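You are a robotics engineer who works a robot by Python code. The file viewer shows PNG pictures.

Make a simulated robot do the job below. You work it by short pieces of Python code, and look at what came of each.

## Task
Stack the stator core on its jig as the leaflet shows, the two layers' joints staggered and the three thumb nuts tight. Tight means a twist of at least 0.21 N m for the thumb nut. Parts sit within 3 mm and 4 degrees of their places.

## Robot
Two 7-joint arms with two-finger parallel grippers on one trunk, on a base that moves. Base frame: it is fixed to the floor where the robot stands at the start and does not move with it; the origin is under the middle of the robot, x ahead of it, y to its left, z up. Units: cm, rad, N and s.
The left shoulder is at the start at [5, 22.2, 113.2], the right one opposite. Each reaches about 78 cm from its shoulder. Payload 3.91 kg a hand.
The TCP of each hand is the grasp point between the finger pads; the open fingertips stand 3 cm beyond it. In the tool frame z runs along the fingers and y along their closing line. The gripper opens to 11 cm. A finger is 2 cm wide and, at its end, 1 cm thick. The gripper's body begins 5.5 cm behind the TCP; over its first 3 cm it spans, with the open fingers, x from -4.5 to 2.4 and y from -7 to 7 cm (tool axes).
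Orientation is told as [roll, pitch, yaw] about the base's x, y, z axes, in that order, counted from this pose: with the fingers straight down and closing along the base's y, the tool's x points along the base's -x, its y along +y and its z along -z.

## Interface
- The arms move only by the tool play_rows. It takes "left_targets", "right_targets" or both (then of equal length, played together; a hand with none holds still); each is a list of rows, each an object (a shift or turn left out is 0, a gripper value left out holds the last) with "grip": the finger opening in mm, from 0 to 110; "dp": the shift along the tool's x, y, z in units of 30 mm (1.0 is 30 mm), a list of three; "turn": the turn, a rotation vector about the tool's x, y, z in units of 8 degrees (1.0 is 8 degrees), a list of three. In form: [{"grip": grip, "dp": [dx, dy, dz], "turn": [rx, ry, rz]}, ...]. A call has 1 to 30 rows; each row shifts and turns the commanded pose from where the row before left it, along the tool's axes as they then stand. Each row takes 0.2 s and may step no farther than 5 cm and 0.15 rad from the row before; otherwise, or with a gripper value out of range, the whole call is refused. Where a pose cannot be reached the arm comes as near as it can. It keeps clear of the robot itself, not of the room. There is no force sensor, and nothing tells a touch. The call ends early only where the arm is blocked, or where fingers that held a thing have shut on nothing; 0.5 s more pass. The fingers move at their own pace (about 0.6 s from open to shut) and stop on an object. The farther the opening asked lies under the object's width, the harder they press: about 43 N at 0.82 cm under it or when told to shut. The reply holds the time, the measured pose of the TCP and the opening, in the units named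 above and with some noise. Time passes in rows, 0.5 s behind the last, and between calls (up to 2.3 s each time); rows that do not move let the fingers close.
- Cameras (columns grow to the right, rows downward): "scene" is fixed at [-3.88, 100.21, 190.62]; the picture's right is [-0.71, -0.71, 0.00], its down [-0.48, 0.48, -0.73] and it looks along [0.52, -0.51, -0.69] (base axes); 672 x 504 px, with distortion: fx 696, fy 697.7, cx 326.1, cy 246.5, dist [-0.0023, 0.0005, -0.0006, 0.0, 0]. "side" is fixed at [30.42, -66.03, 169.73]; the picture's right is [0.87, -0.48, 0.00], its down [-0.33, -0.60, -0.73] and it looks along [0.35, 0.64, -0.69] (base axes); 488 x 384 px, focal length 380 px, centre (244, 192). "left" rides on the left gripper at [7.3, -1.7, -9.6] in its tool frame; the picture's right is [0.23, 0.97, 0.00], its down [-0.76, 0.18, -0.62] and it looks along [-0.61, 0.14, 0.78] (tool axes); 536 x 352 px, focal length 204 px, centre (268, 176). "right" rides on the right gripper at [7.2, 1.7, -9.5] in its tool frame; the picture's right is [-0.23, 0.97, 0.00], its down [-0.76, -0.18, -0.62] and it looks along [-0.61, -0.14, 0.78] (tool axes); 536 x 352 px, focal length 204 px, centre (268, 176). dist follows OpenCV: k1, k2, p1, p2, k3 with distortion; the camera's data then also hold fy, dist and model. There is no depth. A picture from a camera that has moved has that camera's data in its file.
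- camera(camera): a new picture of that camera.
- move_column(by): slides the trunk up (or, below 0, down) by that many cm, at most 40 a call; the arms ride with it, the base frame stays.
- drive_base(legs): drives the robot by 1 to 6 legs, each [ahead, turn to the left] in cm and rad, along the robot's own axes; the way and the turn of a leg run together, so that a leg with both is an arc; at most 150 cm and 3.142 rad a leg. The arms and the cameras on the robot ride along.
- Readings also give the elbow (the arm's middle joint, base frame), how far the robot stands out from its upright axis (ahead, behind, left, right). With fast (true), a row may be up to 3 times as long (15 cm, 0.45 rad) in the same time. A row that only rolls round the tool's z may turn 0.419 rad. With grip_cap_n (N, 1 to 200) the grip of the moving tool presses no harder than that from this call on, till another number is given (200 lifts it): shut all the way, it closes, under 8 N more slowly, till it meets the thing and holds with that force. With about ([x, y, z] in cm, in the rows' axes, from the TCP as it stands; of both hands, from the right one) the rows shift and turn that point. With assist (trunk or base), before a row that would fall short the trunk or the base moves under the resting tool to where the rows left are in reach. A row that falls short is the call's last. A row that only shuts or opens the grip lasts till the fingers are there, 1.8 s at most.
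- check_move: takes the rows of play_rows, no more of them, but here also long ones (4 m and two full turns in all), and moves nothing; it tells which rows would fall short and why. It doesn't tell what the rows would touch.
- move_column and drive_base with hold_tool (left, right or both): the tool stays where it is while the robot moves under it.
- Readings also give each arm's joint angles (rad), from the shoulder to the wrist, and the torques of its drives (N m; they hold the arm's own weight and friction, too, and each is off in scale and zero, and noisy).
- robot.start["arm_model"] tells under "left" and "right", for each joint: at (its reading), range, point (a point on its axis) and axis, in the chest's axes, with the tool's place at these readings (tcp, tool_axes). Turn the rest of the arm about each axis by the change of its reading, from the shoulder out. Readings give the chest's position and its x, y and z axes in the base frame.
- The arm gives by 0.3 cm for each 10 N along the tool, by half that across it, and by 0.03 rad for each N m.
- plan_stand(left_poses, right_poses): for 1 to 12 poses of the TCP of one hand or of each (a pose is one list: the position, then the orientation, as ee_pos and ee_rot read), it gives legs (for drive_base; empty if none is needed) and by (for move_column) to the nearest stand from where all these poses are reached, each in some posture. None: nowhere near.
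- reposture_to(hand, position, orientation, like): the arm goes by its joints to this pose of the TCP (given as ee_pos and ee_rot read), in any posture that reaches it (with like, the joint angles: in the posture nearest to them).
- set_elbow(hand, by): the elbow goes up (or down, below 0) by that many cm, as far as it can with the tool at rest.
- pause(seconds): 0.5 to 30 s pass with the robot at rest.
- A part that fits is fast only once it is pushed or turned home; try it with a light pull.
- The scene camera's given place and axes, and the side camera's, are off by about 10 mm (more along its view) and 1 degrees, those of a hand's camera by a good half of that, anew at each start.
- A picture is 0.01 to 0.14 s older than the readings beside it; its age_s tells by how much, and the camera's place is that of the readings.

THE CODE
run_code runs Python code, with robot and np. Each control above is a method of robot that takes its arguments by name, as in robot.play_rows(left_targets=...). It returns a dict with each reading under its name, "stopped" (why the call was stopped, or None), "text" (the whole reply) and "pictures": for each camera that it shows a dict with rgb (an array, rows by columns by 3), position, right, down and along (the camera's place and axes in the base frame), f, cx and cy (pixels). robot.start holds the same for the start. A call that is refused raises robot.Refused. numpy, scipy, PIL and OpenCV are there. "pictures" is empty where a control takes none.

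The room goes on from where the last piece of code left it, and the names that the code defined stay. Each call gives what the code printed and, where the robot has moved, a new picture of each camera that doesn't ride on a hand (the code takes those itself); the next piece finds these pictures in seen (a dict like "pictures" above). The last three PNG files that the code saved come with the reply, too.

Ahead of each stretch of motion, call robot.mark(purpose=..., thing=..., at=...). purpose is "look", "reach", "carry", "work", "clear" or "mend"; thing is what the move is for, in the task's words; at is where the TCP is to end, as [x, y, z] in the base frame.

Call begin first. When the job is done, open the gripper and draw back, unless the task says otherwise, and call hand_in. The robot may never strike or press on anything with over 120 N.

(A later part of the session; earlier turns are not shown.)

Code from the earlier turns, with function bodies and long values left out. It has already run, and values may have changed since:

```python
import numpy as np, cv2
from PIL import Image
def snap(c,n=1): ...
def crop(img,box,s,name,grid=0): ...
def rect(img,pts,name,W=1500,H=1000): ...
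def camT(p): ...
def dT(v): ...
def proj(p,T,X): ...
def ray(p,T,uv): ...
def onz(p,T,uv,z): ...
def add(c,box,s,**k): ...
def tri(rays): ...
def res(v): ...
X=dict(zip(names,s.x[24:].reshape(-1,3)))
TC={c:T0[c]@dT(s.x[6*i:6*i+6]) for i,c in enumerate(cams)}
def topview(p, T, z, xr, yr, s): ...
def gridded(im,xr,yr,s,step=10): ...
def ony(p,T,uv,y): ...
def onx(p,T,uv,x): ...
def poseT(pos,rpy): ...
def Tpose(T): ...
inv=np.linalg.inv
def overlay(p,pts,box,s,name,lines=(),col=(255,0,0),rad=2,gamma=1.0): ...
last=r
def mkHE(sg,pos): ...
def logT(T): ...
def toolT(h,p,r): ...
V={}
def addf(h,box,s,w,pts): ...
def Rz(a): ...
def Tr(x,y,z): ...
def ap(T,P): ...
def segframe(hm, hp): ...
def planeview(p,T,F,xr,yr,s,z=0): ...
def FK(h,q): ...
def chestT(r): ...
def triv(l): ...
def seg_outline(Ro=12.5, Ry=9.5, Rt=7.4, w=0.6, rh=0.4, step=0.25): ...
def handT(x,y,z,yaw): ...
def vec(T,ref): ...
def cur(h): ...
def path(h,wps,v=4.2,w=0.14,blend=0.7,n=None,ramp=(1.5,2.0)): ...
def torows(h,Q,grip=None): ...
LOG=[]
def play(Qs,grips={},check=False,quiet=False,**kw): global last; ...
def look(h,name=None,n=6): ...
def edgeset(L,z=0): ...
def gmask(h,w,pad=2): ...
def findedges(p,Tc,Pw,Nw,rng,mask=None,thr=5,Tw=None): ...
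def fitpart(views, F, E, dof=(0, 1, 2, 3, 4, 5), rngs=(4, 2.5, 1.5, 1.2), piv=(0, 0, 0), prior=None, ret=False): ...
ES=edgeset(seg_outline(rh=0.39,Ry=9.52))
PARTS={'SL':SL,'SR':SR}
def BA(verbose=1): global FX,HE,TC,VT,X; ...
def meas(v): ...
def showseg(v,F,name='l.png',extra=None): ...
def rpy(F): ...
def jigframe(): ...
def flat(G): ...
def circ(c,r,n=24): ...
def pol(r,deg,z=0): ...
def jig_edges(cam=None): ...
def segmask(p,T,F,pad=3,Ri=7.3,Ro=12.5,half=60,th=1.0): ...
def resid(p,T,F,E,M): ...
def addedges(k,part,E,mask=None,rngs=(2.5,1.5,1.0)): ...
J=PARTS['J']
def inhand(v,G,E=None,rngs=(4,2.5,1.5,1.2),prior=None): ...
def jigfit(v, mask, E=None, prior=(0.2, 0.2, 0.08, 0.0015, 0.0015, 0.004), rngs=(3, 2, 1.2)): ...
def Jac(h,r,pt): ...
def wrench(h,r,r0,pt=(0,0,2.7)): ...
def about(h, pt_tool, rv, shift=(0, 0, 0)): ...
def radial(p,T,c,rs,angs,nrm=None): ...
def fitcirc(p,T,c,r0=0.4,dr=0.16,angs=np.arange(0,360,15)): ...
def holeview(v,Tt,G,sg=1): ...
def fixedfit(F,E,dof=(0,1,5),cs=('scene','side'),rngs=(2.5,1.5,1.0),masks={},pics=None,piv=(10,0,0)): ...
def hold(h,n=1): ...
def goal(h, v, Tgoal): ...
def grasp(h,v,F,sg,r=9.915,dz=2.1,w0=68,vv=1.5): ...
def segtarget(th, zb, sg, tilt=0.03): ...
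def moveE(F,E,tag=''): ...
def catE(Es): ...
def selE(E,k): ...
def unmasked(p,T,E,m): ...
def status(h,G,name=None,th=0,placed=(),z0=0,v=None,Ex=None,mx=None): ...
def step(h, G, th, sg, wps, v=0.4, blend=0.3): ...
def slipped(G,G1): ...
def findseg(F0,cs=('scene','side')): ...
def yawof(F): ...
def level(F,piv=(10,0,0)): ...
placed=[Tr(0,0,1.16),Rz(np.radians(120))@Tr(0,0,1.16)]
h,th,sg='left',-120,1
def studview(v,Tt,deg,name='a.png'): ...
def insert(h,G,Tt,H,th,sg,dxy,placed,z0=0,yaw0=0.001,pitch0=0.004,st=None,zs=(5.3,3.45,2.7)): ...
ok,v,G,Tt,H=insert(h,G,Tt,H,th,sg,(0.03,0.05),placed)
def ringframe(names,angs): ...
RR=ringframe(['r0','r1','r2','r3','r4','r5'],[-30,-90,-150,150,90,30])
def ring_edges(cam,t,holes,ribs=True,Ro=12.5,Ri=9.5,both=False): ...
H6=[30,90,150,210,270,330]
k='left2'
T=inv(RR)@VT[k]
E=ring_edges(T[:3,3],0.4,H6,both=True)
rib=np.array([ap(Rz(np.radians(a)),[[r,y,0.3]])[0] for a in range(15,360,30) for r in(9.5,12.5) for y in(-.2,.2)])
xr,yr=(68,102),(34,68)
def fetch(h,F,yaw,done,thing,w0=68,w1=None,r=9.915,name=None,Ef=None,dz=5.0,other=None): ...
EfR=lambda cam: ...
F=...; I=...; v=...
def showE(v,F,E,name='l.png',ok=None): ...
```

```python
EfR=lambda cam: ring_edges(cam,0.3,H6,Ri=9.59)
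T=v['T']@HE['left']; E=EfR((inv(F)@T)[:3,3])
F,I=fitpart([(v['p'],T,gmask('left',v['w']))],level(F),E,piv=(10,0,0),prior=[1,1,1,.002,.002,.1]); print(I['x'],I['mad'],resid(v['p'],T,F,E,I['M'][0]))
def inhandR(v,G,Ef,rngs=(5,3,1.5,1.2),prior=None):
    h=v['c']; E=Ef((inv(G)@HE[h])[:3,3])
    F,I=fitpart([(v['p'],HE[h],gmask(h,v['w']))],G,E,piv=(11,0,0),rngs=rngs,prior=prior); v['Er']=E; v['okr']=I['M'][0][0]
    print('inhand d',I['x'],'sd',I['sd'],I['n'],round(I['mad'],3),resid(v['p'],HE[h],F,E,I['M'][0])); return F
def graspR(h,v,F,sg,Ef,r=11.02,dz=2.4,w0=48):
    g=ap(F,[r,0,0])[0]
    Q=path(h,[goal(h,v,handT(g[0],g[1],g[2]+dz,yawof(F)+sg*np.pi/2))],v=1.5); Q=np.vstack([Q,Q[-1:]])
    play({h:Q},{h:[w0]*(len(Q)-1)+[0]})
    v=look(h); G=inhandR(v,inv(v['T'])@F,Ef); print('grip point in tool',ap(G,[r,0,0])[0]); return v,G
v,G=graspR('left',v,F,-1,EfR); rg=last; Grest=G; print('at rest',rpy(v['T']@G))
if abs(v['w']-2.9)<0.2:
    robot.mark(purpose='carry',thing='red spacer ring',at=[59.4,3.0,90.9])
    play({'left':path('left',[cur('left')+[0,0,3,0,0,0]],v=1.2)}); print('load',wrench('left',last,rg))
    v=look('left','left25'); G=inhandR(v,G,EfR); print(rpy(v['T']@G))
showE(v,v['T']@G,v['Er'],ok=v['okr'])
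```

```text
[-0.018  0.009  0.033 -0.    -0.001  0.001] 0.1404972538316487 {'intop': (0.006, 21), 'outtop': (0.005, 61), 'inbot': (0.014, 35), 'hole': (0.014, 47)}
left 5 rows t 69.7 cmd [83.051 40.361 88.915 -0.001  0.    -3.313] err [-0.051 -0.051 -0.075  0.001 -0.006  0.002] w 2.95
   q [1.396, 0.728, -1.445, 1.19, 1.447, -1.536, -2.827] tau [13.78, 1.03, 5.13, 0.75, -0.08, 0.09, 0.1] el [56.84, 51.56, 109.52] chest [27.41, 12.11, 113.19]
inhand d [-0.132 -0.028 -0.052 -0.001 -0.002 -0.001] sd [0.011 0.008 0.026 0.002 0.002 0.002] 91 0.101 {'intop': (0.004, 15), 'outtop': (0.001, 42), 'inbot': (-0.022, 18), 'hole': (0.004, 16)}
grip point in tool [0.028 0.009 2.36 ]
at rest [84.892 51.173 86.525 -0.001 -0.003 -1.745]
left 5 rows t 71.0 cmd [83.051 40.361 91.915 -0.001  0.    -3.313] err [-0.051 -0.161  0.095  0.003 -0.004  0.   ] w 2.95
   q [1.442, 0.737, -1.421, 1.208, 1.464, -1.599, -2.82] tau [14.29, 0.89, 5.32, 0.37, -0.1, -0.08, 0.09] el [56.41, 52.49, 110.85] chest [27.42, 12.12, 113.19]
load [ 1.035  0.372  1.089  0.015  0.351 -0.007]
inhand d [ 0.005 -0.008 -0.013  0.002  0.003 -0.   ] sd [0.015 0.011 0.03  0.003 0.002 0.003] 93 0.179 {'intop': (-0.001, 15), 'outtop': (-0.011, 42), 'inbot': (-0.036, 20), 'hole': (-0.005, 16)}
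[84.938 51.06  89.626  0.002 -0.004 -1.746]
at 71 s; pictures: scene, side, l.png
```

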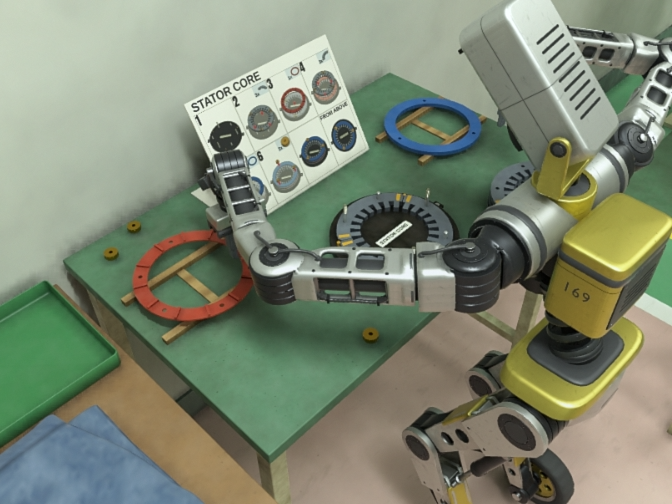

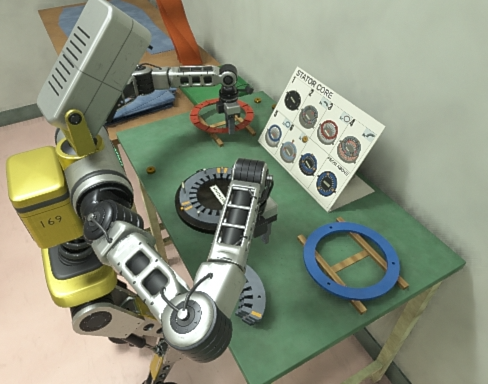

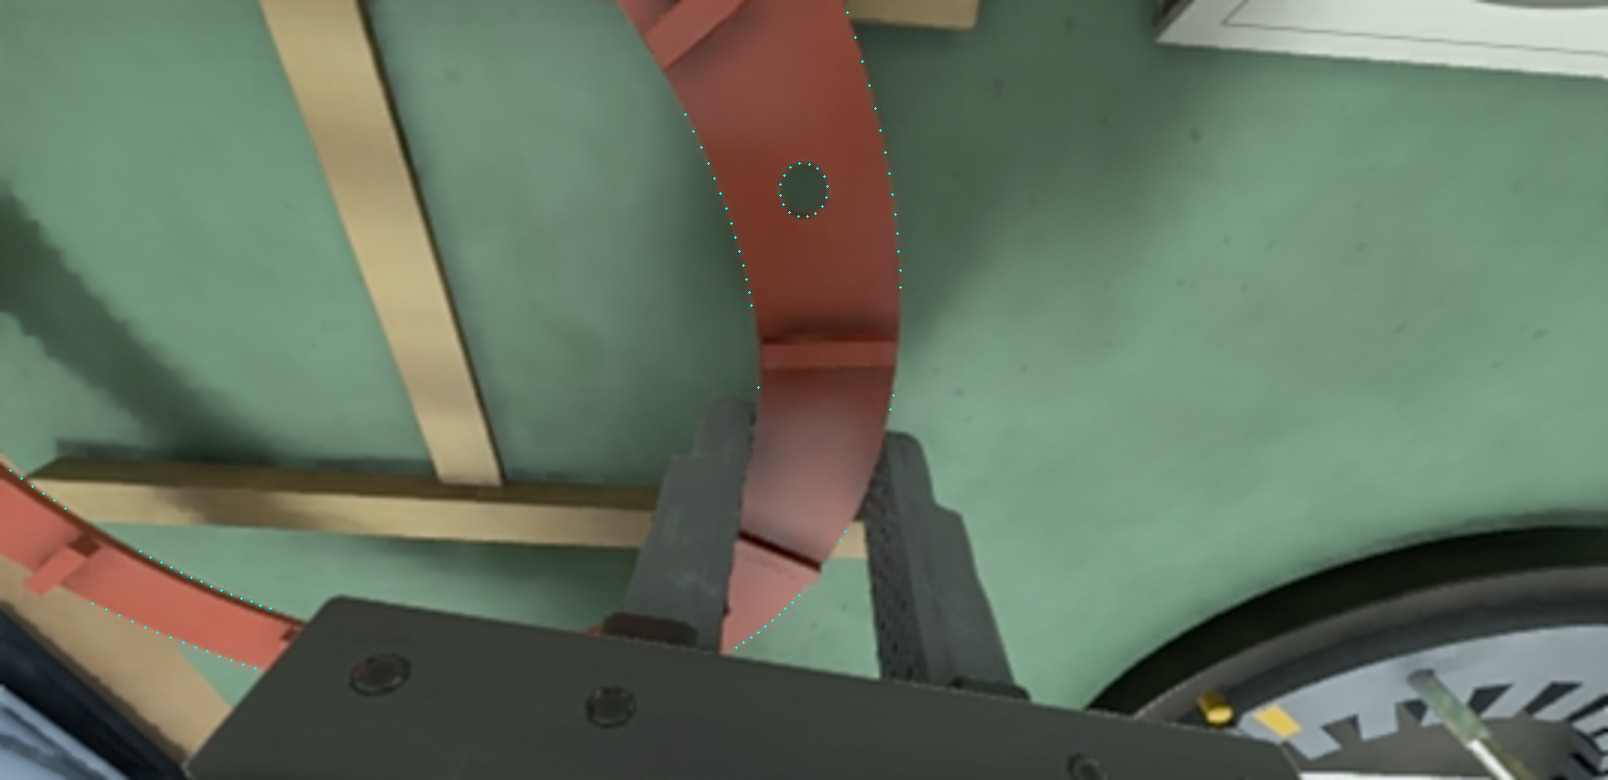

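```python
th=-120; c=cur('left')
hov=vec(J@Rz(np.radians(th))@Tr(0,0,6.4+0.3)@inv(G),-3.6)+[0.08,0.05,0.0,0,0,0]; print(hov)
play({'left':path('left',[np.r_[c[:2],98,c[3:]],hov+[0,0,2,0,0,0],hov],v=3.5,ramp=(3,3),blend=0.5)}); r0=last
placed=[Rz(np.radians(a))@Tr(0,0,1.16) for a in(0,120,-120)]
ESn=edgeset(seg_outline(rh=0.39,Ry=9.5,Rt=7.36,w=0.62)); ESn=selE(ESn,ESn[2]!='hole')
def ringmask(p,T,F,t=0.3,pad=3): return segmask(p,T,F@Tr(0,0,0.3),Ri=9.5,half=180,th=t+0.3,pad=pad)
def statusR(h,G,th,placed,Ef,t,holes,name=None,v=None):
    v=v or look(h,name); G1=inhandR(v,G,Ef,rngs=(3,1.5,1.2)); m=ringmask(v['p'],HE[h],G1,t); T=inv(J)@v['T']@HE[h]
    E=jig_edges(T[:3,3]); E=selE(E,E[2]!='pin')
    for F in placed: E=unmasked(v['p'],T,E,segmask(v['p'],T,F,th=F[2,3]))
    E=catE([E]+[moveE(F,ESn,'s') for F in placed])
    Tt=jigfit(v,m,E); S=Rz(-np.radians(th))@Tt@G1; v['G']=G1; v['Tt']=Tt
    H=ap(S,[pol(11,a,-t) for a in holes])-[pol(11,a,0) for a in holes]; print('part',rpy(S),'\nholes',holes,'\n',H)
    return v,G1,Tt,H
v,G,Tt,H=statusR('left',G,th,placed,EfR,0.3,(30,150,-90),'left26')
pics={c:snap(c,6) for c in TC}
def fixedshow(F,Ef,name,pics):
    ims=[]
    for c,box,s in[('scene',(322,165,470,290),6),('side',(170,145,272,228),9)]:
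        E=Ef((inv(F)@TC[c])[:3,3]); ims.append(overlay(pics[c],proj(pics[c],TC[c],ap(F,E[0])),box,s,None,rad=1,col=(0,255,255),gamma=.8)[:747])
    Image.fromarray(np.hstack(ims)).save(name)
fixedshow(J@Tt@G,EfR,'b.png',pics)
overlay(v['p'],np.vstack([proj(v['p'],Tt@HE['left'],v['E'][0][v['I']['M'][0][0]]),proj(v['p'],HE['left'],ap(G,v['Er'][0][v['okr']]))]),(0,0,536,260),3,'l.png',rad=1,gamma=0.8,col=(0,255,255))
studview(v,Tt,th+30)
```

```text
[59.504  3.025 96.031 -0.002 -0.006 -3.66 ]
left 18 rows t 75.1 cmd [59.504  3.025 96.031 -0.002 -0.006 -3.66 ] err [-0.234 -0.175  0.019  0.002 -0.004 -0.001] w 2.95
   q [1.525, -0.002, -1.468, 1.726, 1.553, -1.682, -1.909] tau [10.9, -0.17, 5.9, -0.44, -0.11, -0.02, 0.09] el [62.96, 31.21, 112.07] chest [27.4, 12.01, 113.08]
inhand d [ 0.012 -0.    -0.09  -0.003  0.004  0.001] sd [0.015 0.011 0.036 0.003 0.002 0.003] 92 0.179 {'intop': (-0.006, 15), 'outtop': (-0.004, 41), 'inbot': (-0.029, 20), 'hole': (0.009, 16)}
jig d [-0.103 -0.016 -0.061 -0.001 -0.003 -0.002] sd [0.012 0.007 0.024 0.001 0.001 0.   ] 440 0.128 {'sside': (0.004, 189), 'rim': (0.077, 4), 'stip': (0.003, 74), 'labe': (0.005, 16), 'lab': (0.004, 50), 'sroot': (0.0, 28), 'souter': (0.001, 73)}
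part [ 0.097 -0.008  6.705 -0.01   0.001  0.003] 
holes (30, 150, -90) 
 [[ 0.079  0.019  6.337]
 [ 0.079 -0.042  6.362]
 [ 0.133 -0.011  6.516]]
at 75 s; pictures: scene, side, b.png, l.png, a.png
```

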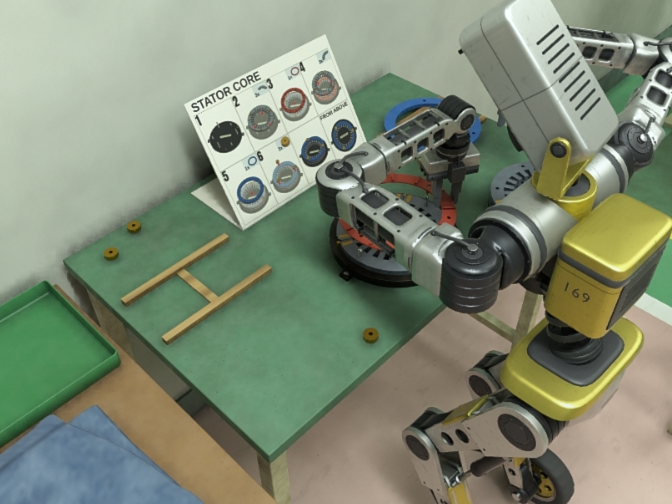

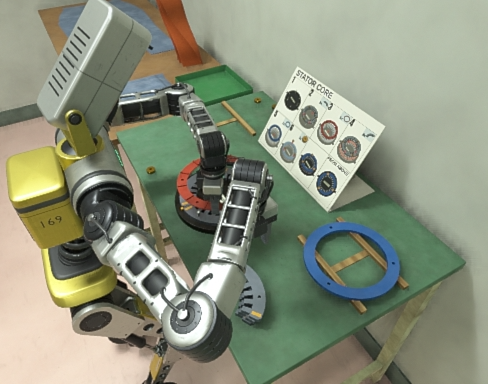

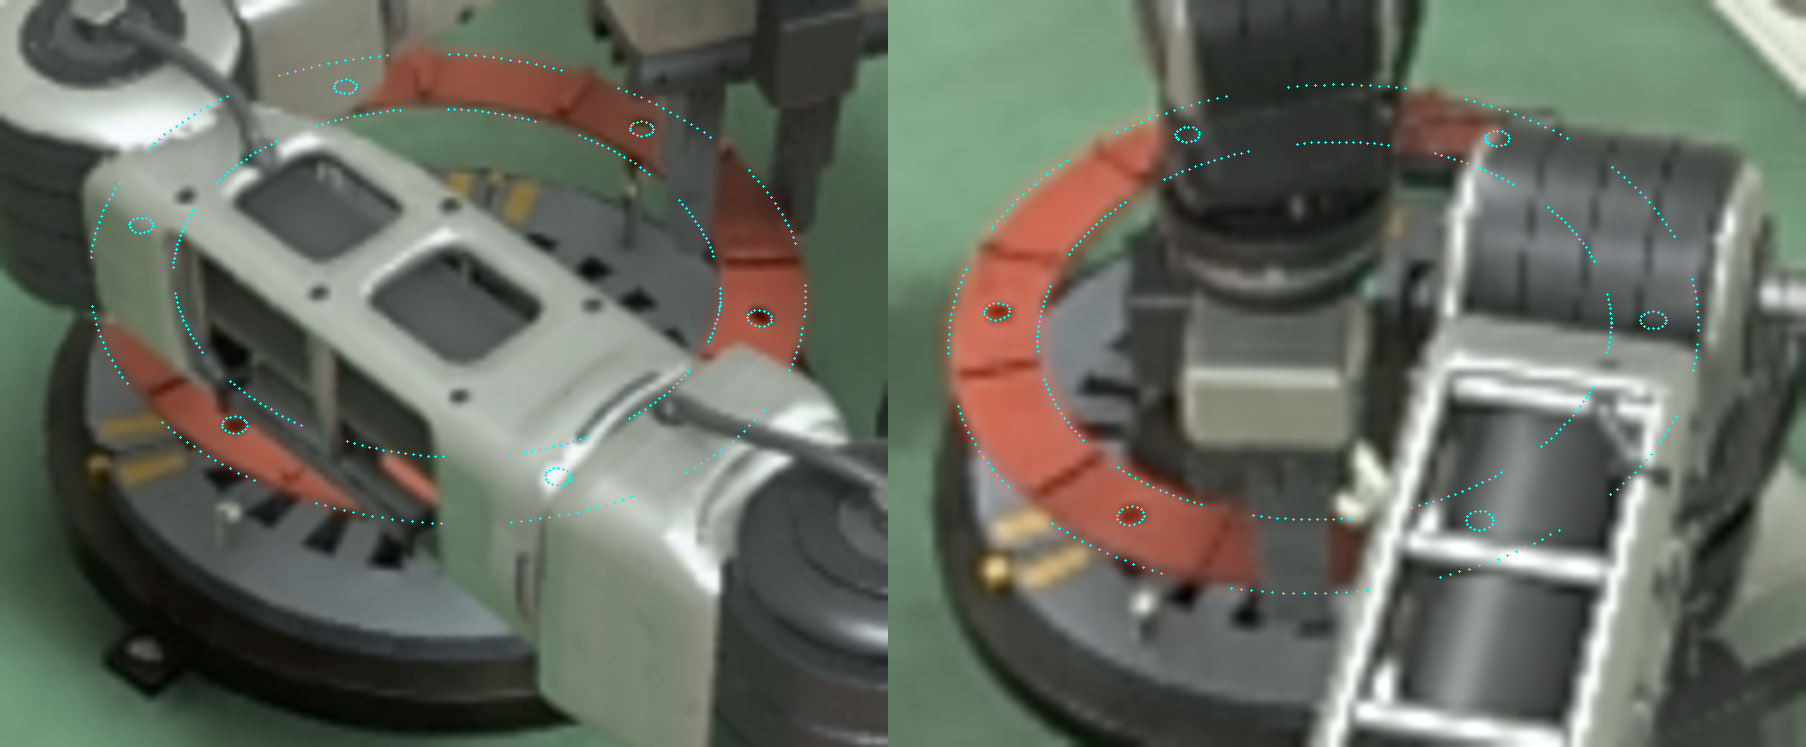

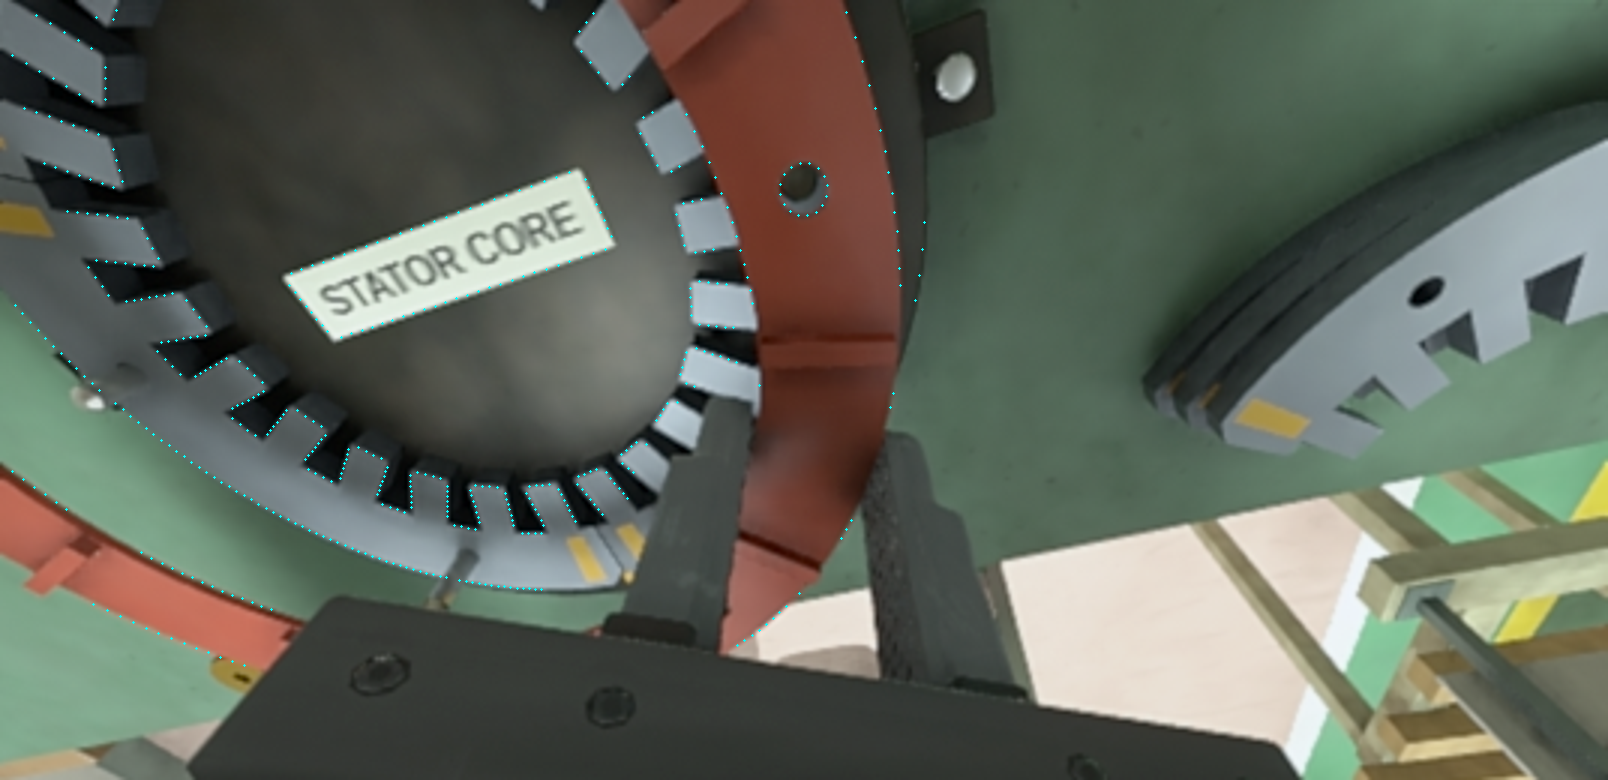

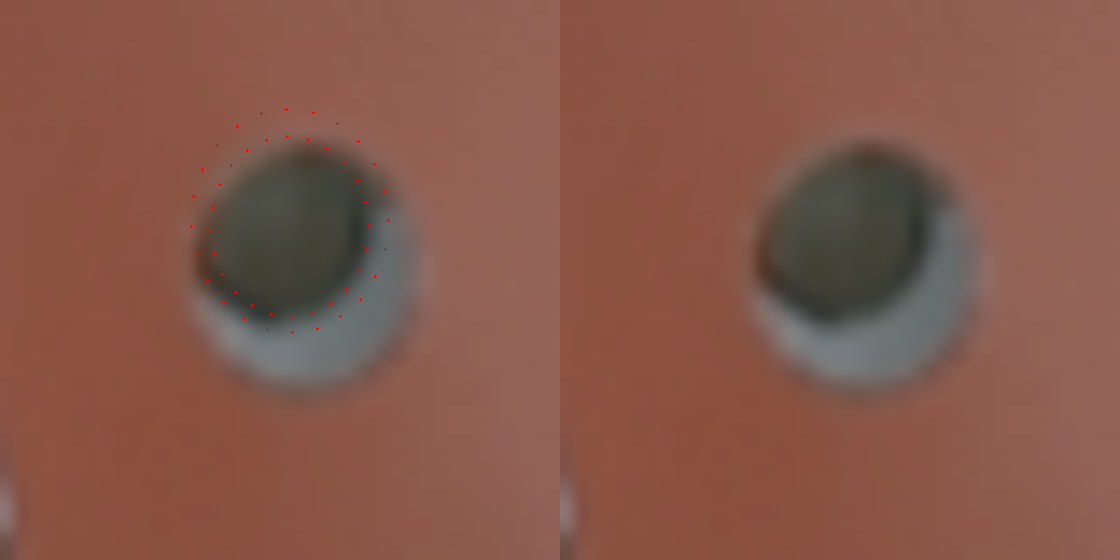

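```python
def stepR(h,G,th,piv,wps,v=0.4,blend=0.3):
    R=(J@Rz(np.radians(th)))[:3,:3]; hp=ap(G,piv)[0]
    play({h:path(h,[about(h,hp,R@np.array(rv,float),R@np.array(s,float)) for s,rv in wps],v=v,w=0.03,blend=blend)})
    W=wrench(h,last,r0); print('exerted',R.T@W[:3],R.T@W[3:])
rv=[0.007,0,-0.002]
stepR('left',G,th,pol(11,30,-.3),[([-0.10,-0.01,-0.3],rv),([-0.10,-0.01,-1.15],rv)])
v,G1,Tt,H=statusR('left',G,th,placed,EfR,0.3,(30,150,-90),'left27')
if H[:,2].max()<5.45:
    G=G1
    stepR('left',G,th,pol(11,30,-.3),[([0,0,3.2-H[:,2].mean()],[0,0,0])],v=0.45)
    v,G1,Tt,H=statusR('left',G,th,placed,EfR,0.3,(30,150,-90),'left28')
pics={c:snap(c,6) for c in TC}; fixedshow(J@Tt@G1,EfR,'b.png',pics)
overlay(v['p'],[],(0,0,536,260),3,'l.png',gamma=0.8);
```

```text
left 5 rows t 76.3 cmd [59.532  3.137 94.842 -0.001  0.001 -3.662] err [-0.082 -0.087 -0.072 -0.001 -0.002 -0.001] w 2.95
   q [1.506, 0.007, -1.492, 1.738, 1.52, -1.662, -1.909] tau [11.15, 0.41, 6.1, 0.27, -0.09, -0.07, 0.15] el [62.69, 31.6, 111.34] chest [27.41, 12.01, 113.08]
exerted [-1.443 -2.637  0.852] [ 0.514 -0.263  0.054]
inhand d [-0.009  0.026  0.055 -0.002 -0.004  0.001] sd [0.015 0.011 0.038 0.002 0.002 0.002] 91 0.147 {'intop': (-0.005, 14), 'outtop': (-0.002, 41), 'inbot': (-0.013, 20), 'hole': (-0.011, 16)}
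jig d [-0.022  0.044 -0.012 -0.001 -0.003 -0.003] sd [0.011 0.006 0.024 0.001 0.001 0.   ] 407 0.124 {'sside': (0.001, 175), 'rim': (0.062, 6), 'stip': (0.015, 71), 'labe': (0.002, 16), 'lab': (-0.001, 50), 'sroot': (-0.001, 28), 'souter': (0.004, 55)}
part [-0.091  0.027  5.463 -0.002  0.001  0.004] 
holes (30, 150, -90) 
 [[-0.114  0.064  5.146]
 [-0.113 -0.012  5.162]
 [-0.047  0.026  5.181]]
left 7 rows t 78.1 cmd [59.532  3.137 92.879 -0.001  0.001 -3.662] err [-0.072 -0.067  0.031 -0.013  0.004  0.003] w 2.95
   q [1.477, 0.002, -1.531, 1.737, 1.478, -1.637, -1.904] tau [10.41, -0.91, 5.74, 0.28, 0.21, 0.29, 0.15] el [62.57, 31.32, 110.28] chest [27.4, 12.01, 113.09]
exerted [ 1.603 -1.982 -0.872] [ 0.221 -0.045  0.054]
inhand d [ 0.008 -0.056  0.032  0.019  0.005 -0.001] sd [0.013 0.011 0.029 0.002 0.002 0.002] 89 0.121 {'intop': (0.0, 15), 'outtop': (-0.006, 42), 'inbot': (-0.018, 20), 'hole': (0.0, 12)}
jig d [ 0.004  0.049 -0.007 -0.001 -0.    -0.001] sd [0.009 0.007 0.022 0.001 0.001 0.   ] 329 0.14 {'sside': (-0.001, 146), 'rim': (0.064, 5), 'stip': (0.007, 58), 'labe': (0.007, 16), 'lab': (0.002, 50), 'sroot': (-0.02, 25), 'souter': (-0.025, 23)}
part [-0.038 -0.06   3.765  0.024  0.019  0.002] 
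holes (30, 150, -90) 
 [[-0.056 -0.031  3.417]
 [-0.053 -0.077  3.772]
 [-0.021 -0.049  3.206]]
at 78 s; pictures: scene, side, b.png, l.png
```

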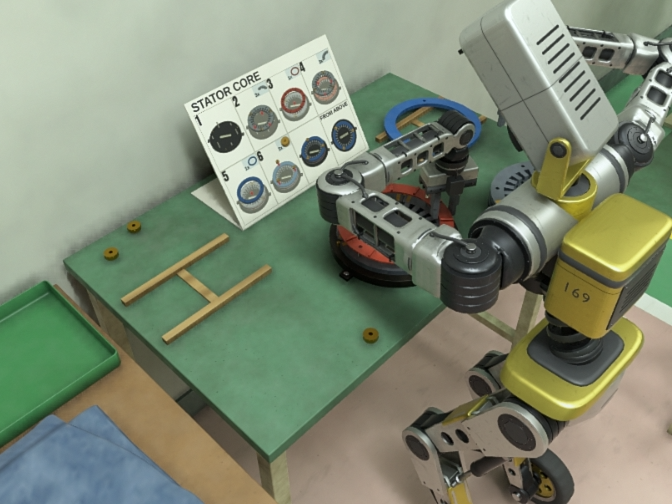

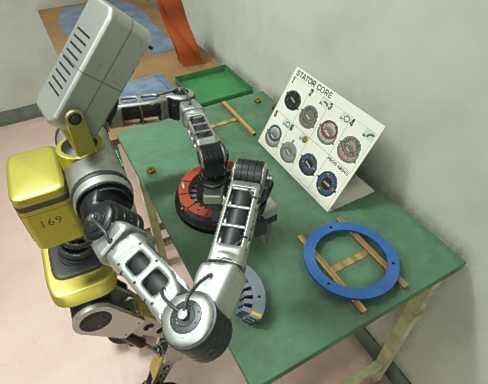

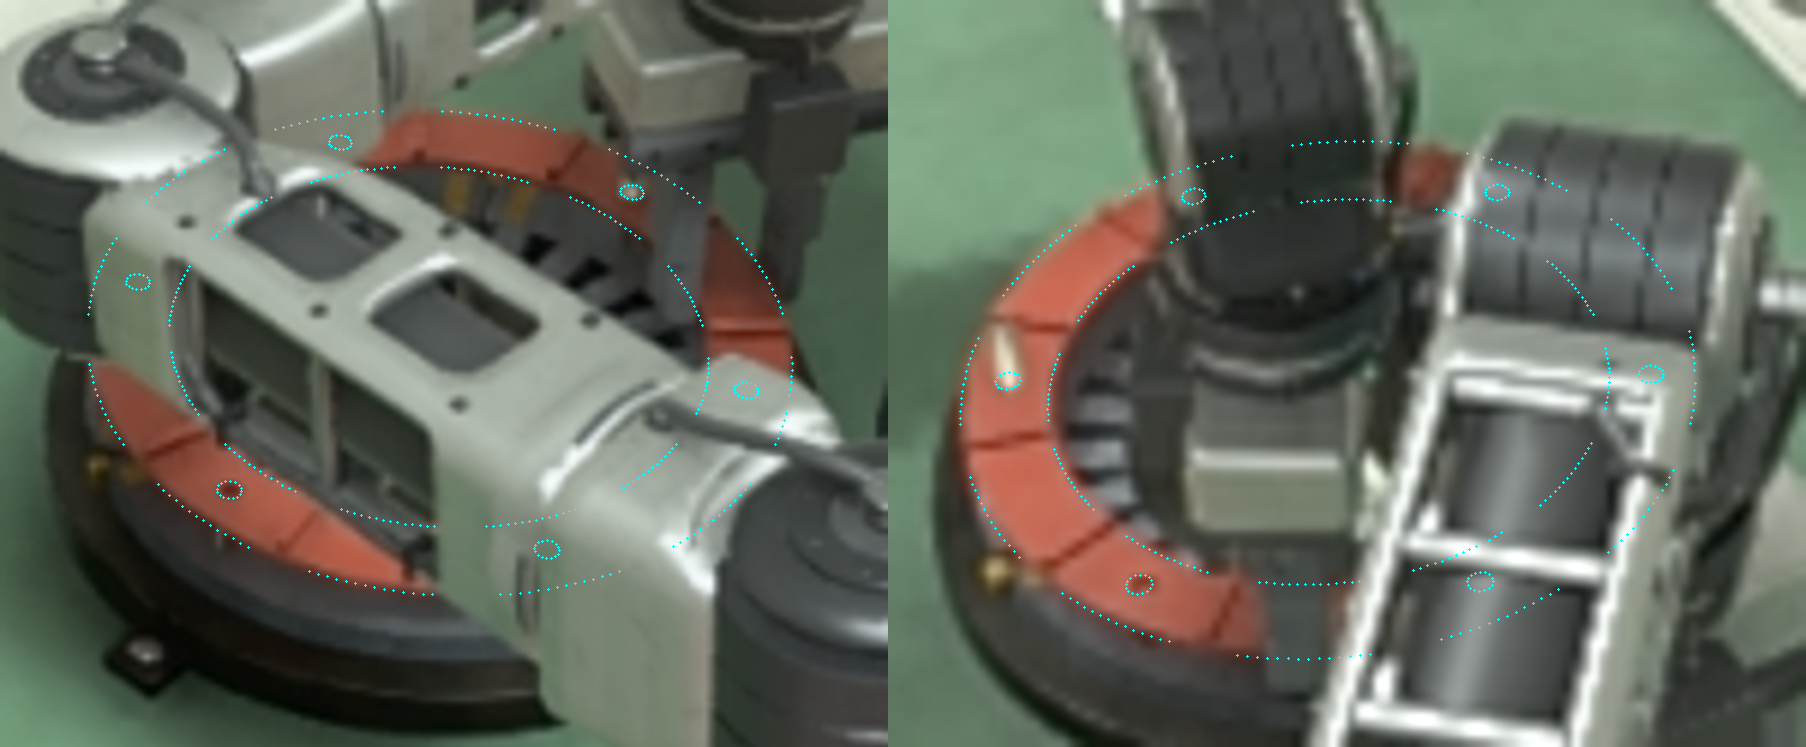

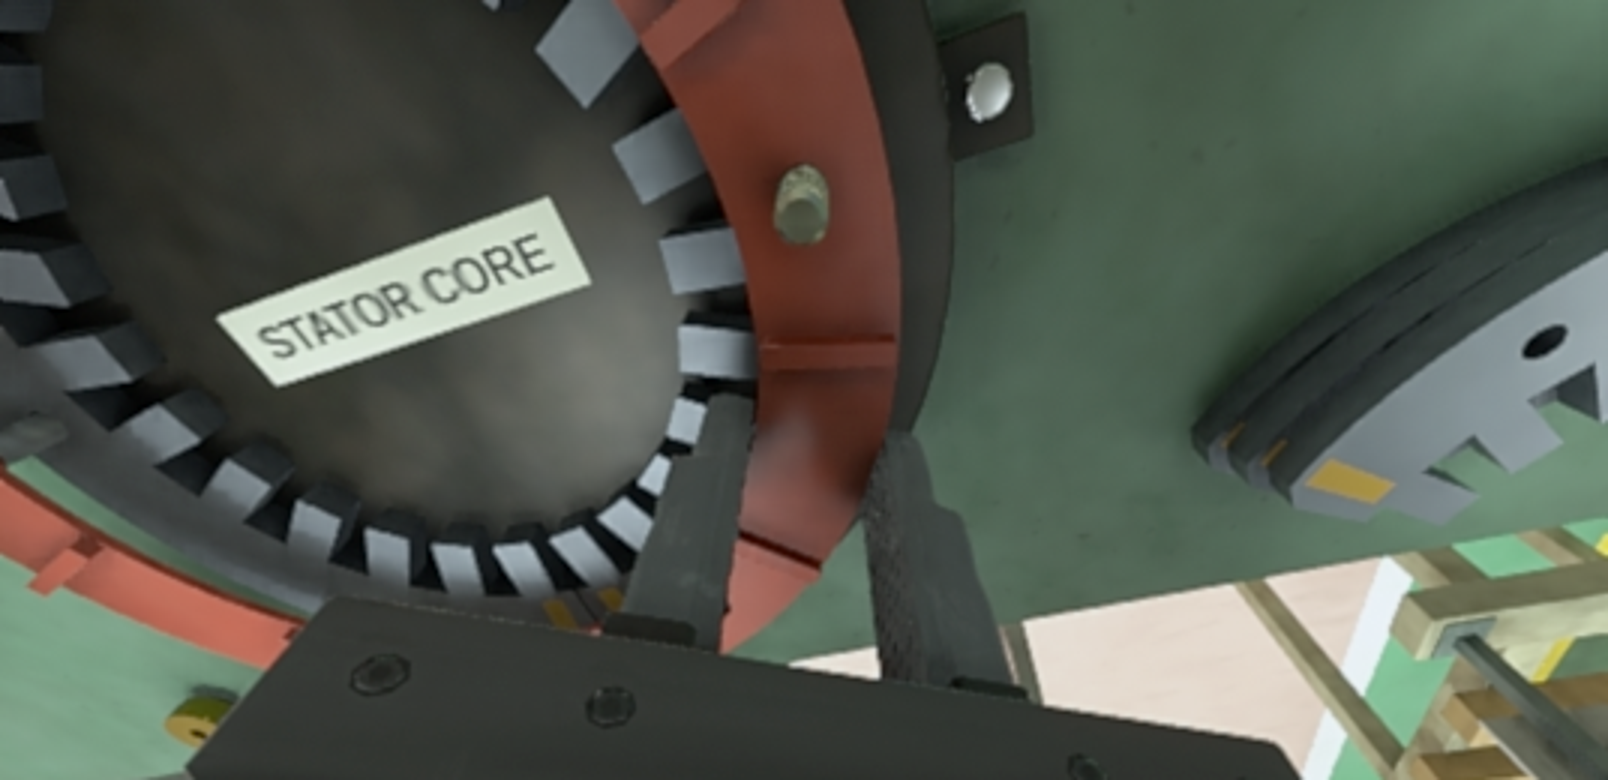

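```python
G=G1
stepR('left',G,th,pol(11,30,-.3),[([0.14,0.06,0],[0,0,-0.008])],v=0.06)
v,G1,Tt,H=statusR('left',G,th,placed,EfR,0.3,(30,150,-90),'left29')
```

```text
left 4 rows t 79.0 cmd [59.525  3.03  92.879 -0.001  0.001 -3.67 ] err [-0.095  0.04   0.011  0.004 -0.004  0.002] w 2.95
   q [1.471, 0.009, -1.525, 1.74, 1.482, -1.63, -1.916] tau [11.18, -0.23, 6.51, 0.42, 0.02, -0.03, 0.06] el [62.47, 31.56, 110.25] chest [27.42, 12.01, 113.08]
exerted [-0.436 -2.503  2.159] [ 0.403 -0.125 -0.032]
inhand d [-0.012  0.046  0.025  0.002 -0.001  0.004] sd [0.014 0.012 0.03  0.002 0.002 0.002] 86 0.124 {'intop': (-0.001, 15), 'outtop': (-0.0, 42), 'inbot': (-0.01, 18), 'hole': (0.001, 11)}
jig d [ 0.043  0.048  0.006  0.     0.001 -0.002] sd [0.009 0.007 0.016 0.001 0.001 0.   ] 308 0.143 {'sside': (-0.003, 147), 'rim': (0.069, 6), 'stip': (0.011, 59), 'labe': (0.003, 16), 'lab': (0.003, 50), 'sroot': (-0.02, 24)}
part [-0.005 -0.014  3.601  0.023  0.001  0.001] 
holes (30, 150, -90) 
 [[-0.009 -0.003  3.414]
 [-0.009 -0.014  3.437]
 [ 0.    -0.004  3.053]]
at 79 s; pictures: scene, side
```

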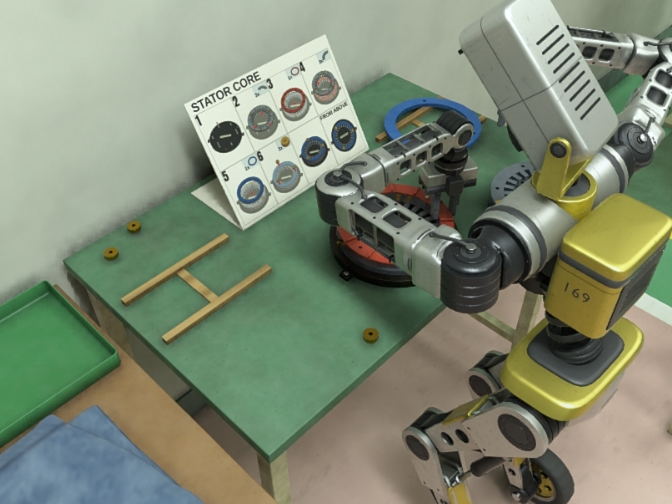

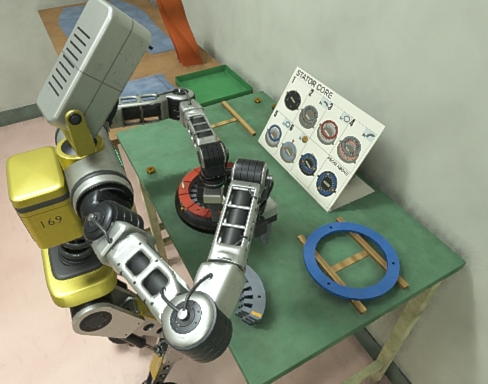

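```python
G=G1
stepR('left',G,th,[11,0,-.3],[([0,0,-0.35],[-0.02,0,0]),([0,0,-1.0],[-0.02,0,0])],v=0.35)
v,G1,Tt,H=statusR('left',G,th,placed,EfR,0.3,(90,210,-30),'left30')
if H[:,2].max()<2.6:
    G=G1
    stepR('left',G,th,[11,0,-.3],[([0,0,1.52-H[:,2].mean()],[0,0,0])],v=0.4)
    v,G1,Tt,H=statusR('left',G,th,placed,EfR,0.3,(90,210,-30),'left31')
pics={c:snap(c,6) for c in TC}; fixedshow(J@Tt@G1,EfR,'b.png',pics)
```

```text
left 5 rows t 80.2 cmd [59.571  3.003 91.88  -0.001 -0.019 -3.67 ] err [-0.121 -0.073  0.06   0.001  0.002 -0.   ] w 2.95
   q [1.454, 0.003, -1.541, 1.719, 1.477, -1.623, -1.932] tau [10.95, -0.64, 6.15, -0.01, -0.22, 0.19, -0.13] el [62.73, 31.26, 109.46] chest [27.4, 12.02, 113.08]
exerted [ 0.689 -0.109  0.187] [ 0.203 -0.01  -0.218]
inhand d [-0.011  0.018  0.014 -0.003 -0.005  0.004] sd [0.012 0.012 0.026 0.002 0.002 0.002] 88 0.084 {'intop': (0.0, 15), 'outtop': (0.002, 41), 'inbot': (0.008, 20), 'hole': (0.0, 12)}
jig d [-0.023  0.009  0.026  0.002 -0.    -0.002] sd [0.009 0.008 0.025 0.001 0.001 0.001] 275 0.158 {'sside': (-0.006, 133), 'rim': (0.094, 5), 'stip': (0.006, 53), 'labe': (0.002, 16), 'lab': (0.003, 50), 'sroot': (-0.02, 12)}
part [-0.022  0.032  2.629  0.004 -0.002  0.001] 
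holes (90, 210, -30) 
 [[-0.035  0.033  2.368]
 [-0.014  0.021  2.288]
 [-0.014  0.045  2.33 ]]
left 4 rows t 81.2 cmd [59.571  3.003 91.071 -0.001 -0.019 -3.67 ] err [-0.181 -0.173  0.159  0.003  0.003 -0.004] w 2.95
   q [1.443, 0.005, -1.553, 1.717, 1.463, -1.613, -1.937] tau [10.24, -0.67, 5.0, 0.77, -0.09, 0.09, 0.01] el [62.6, 31.49, 108.99] chest [27.39, 12.02, 113.09]
exerted [ 0.645 -3.332 -2.445] [ 0.71   0.032 -0.087]
inhand d [-0.002 -0.001 -0.012 -0.001  0.001  0.001] sd [0.013 0.01  0.03  0.002 0.002 0.002] 88 0.134 {'intop': (0.001, 15), 'outtop': (0.006, 41), 'inbot': (0.011, 18), 'hole': (0.001, 14)}
jig d [-0.007 -0.049 -0.054  0.    -0.    -0.003] sd [0.008 0.008 0.017 0.001 0.001 0.   ] 247 0.164 {'sside': (-0.007, 116), 'rim': (0.075, 6), 'stip': (0.006, 49), 'labe': (0.005, 16), 'lab': (0.002, 50), 'sroot': (-0.097, 4)}
part [-0.031  0.023  1.966  0.003 -0.002  0.   ] 
holes (90, 210, -30) 
 [[-0.03   0.023  1.696]
 [-0.03   0.023  1.632]
 [-0.03   0.024  1.67 ]]
at 81 s; pictures: scene, side, b.png
```

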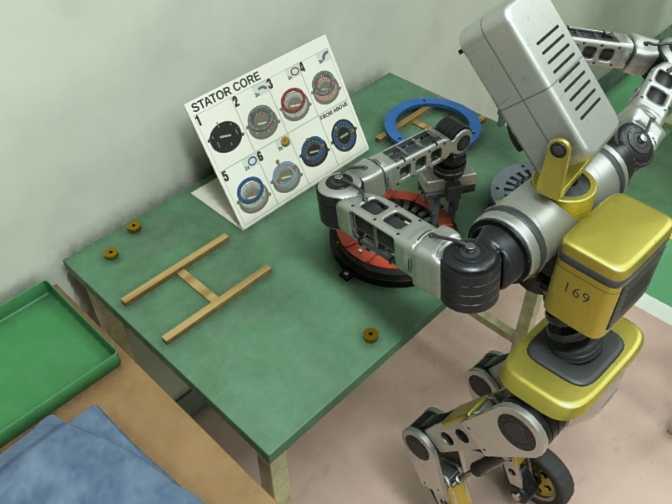

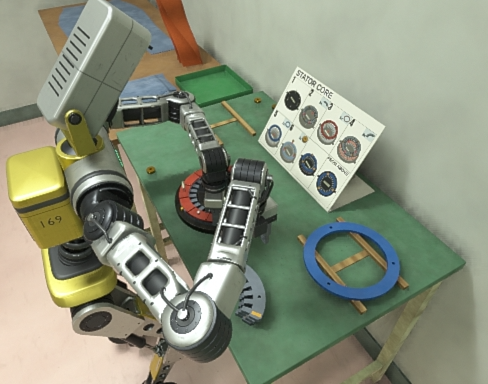

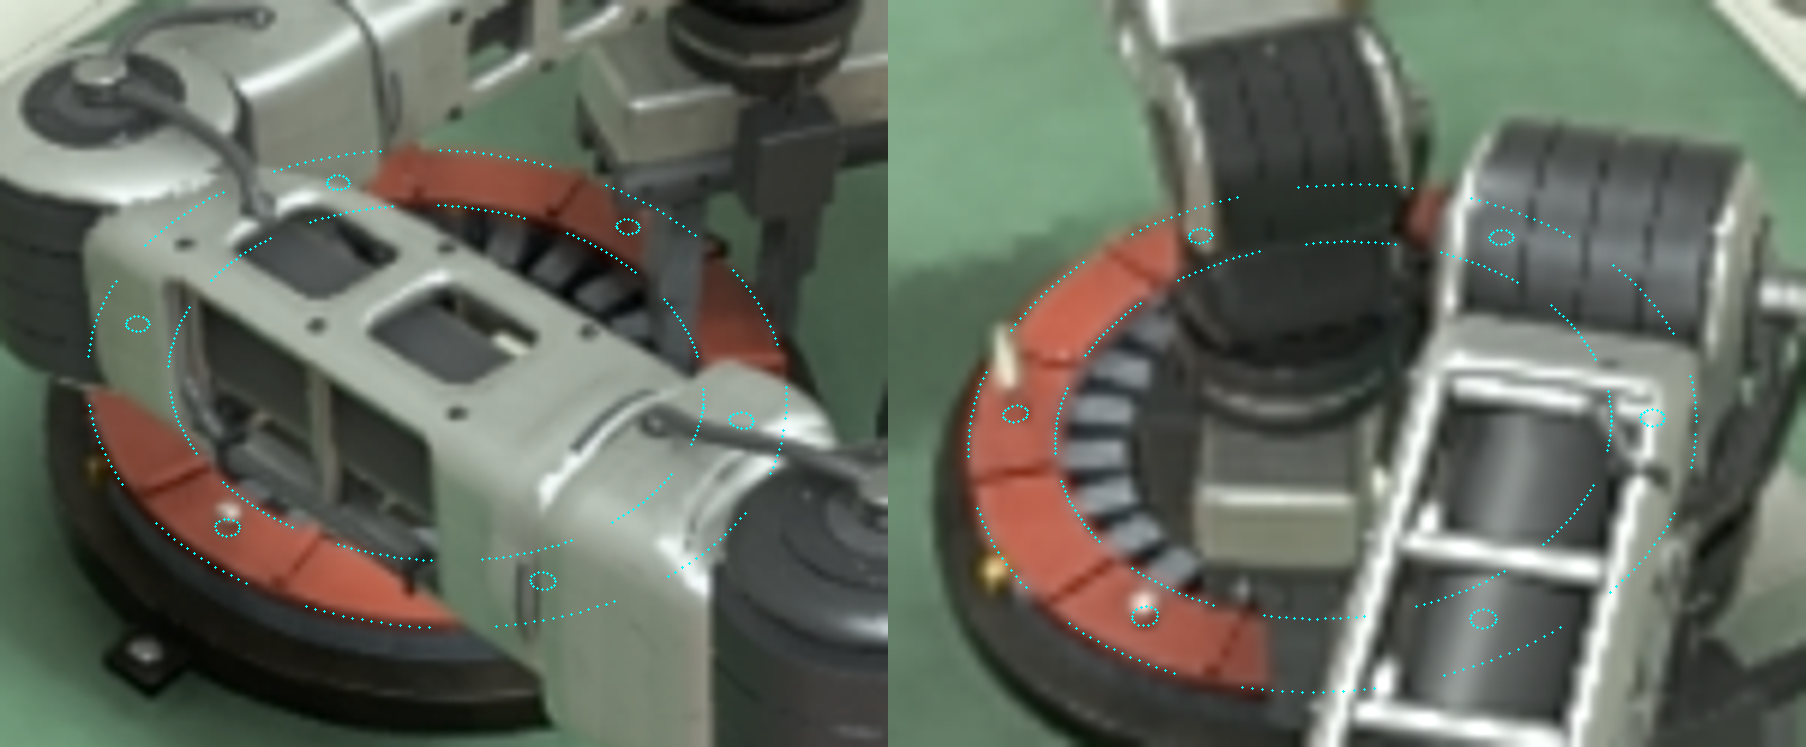

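```python
robot.mark(purpose='clear',thing='red spacer ring',at=[60.0,53.0,104.0])
play({'left':path('left',[cur('left')+[0,0,0.2,0,0,0]],n=1)},{'left':50},quiet=True)
SR=PARTS['SR']; g=ap(SR,[9.915,0,0])[0]
c=cur('left'); QL=path('left',[np.r_[c[:2],101,0,0,c[5]],[60,53,104,0,0,-1.2]],blend=0.5,ramp=(2,3))
pre=goal('right',V['right2'],handT(g[0],g[1],g[2]+5,yawof(SR)-np.pi/2))
QR=path('right',[pre],n=8); QR=np.vstack([hold('right',len(QL)-8),QR])
play({'left':QL,'right':QR},{'right':68})
v=look('right','right3'); T=v['T']@HE['right']
F,I=fitpart([(v['p'],T,gmask('right',v['w']))],SR,ES,piv=(10,0,0),prior=[1,1,1,.002,.002,.1]); print(I['x'],I['n'],I['mad']); showseg(v,F,'r.png')
pics={c:snap(c,6) for c in TC}
FR=J@Tr(0,0,1.46); fixedshow(FR,EfR,'b.png',pics)
F2,I2=fitpart([(pics['scene'],TC['scene'],None)],FR,EfR((inv(FR)@TC['scene'])[:3,3]),dof=(2,3,4),rngs=(2,1.2)); print(I2['x'],I2['mad'])
```

```text
left 23 rows t 86.8 cmd [ 60.   53.  104.    0.    0.   -1.2] err [-0.02   0.1    0.1   -0.002 -0.004  0.002] w 5.05
   q [1.662, 1.592, -1.307, 2.021, 1.733, -1.89, -0.716] tau [4.87, -1.02, 5.31, -0.68, -0.02, 0.01, 0.17] el [35.24, 64.02, 113.73] chest [27.39, 12.26, 113.14]
right 23 rows t 86.8 cmd [ 57.288 -19.673  93.5     0.003   0.002  -1.536] err [-0.028  0.173  0.04   0.001  0.001 -0.002] w 6.79
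   q [1.915, 1.442, -1.962, 2.32, 1.567, -1.499, 2.379] tau [5.13, -2.23, 4.22, 1.08, -0.05, -0.05, 0.13] el [36.6, -39.75, 114.67] chest [27.39, 12.26, 113.14]
[-0.073 -0.109  0.04   0.003  0.     0.001] 296 0.18083121567093938
[0.134 0.009 0.01 ] 0.2727540611908522
at 87 s; pictures: scene, side, r.png, b.png
```

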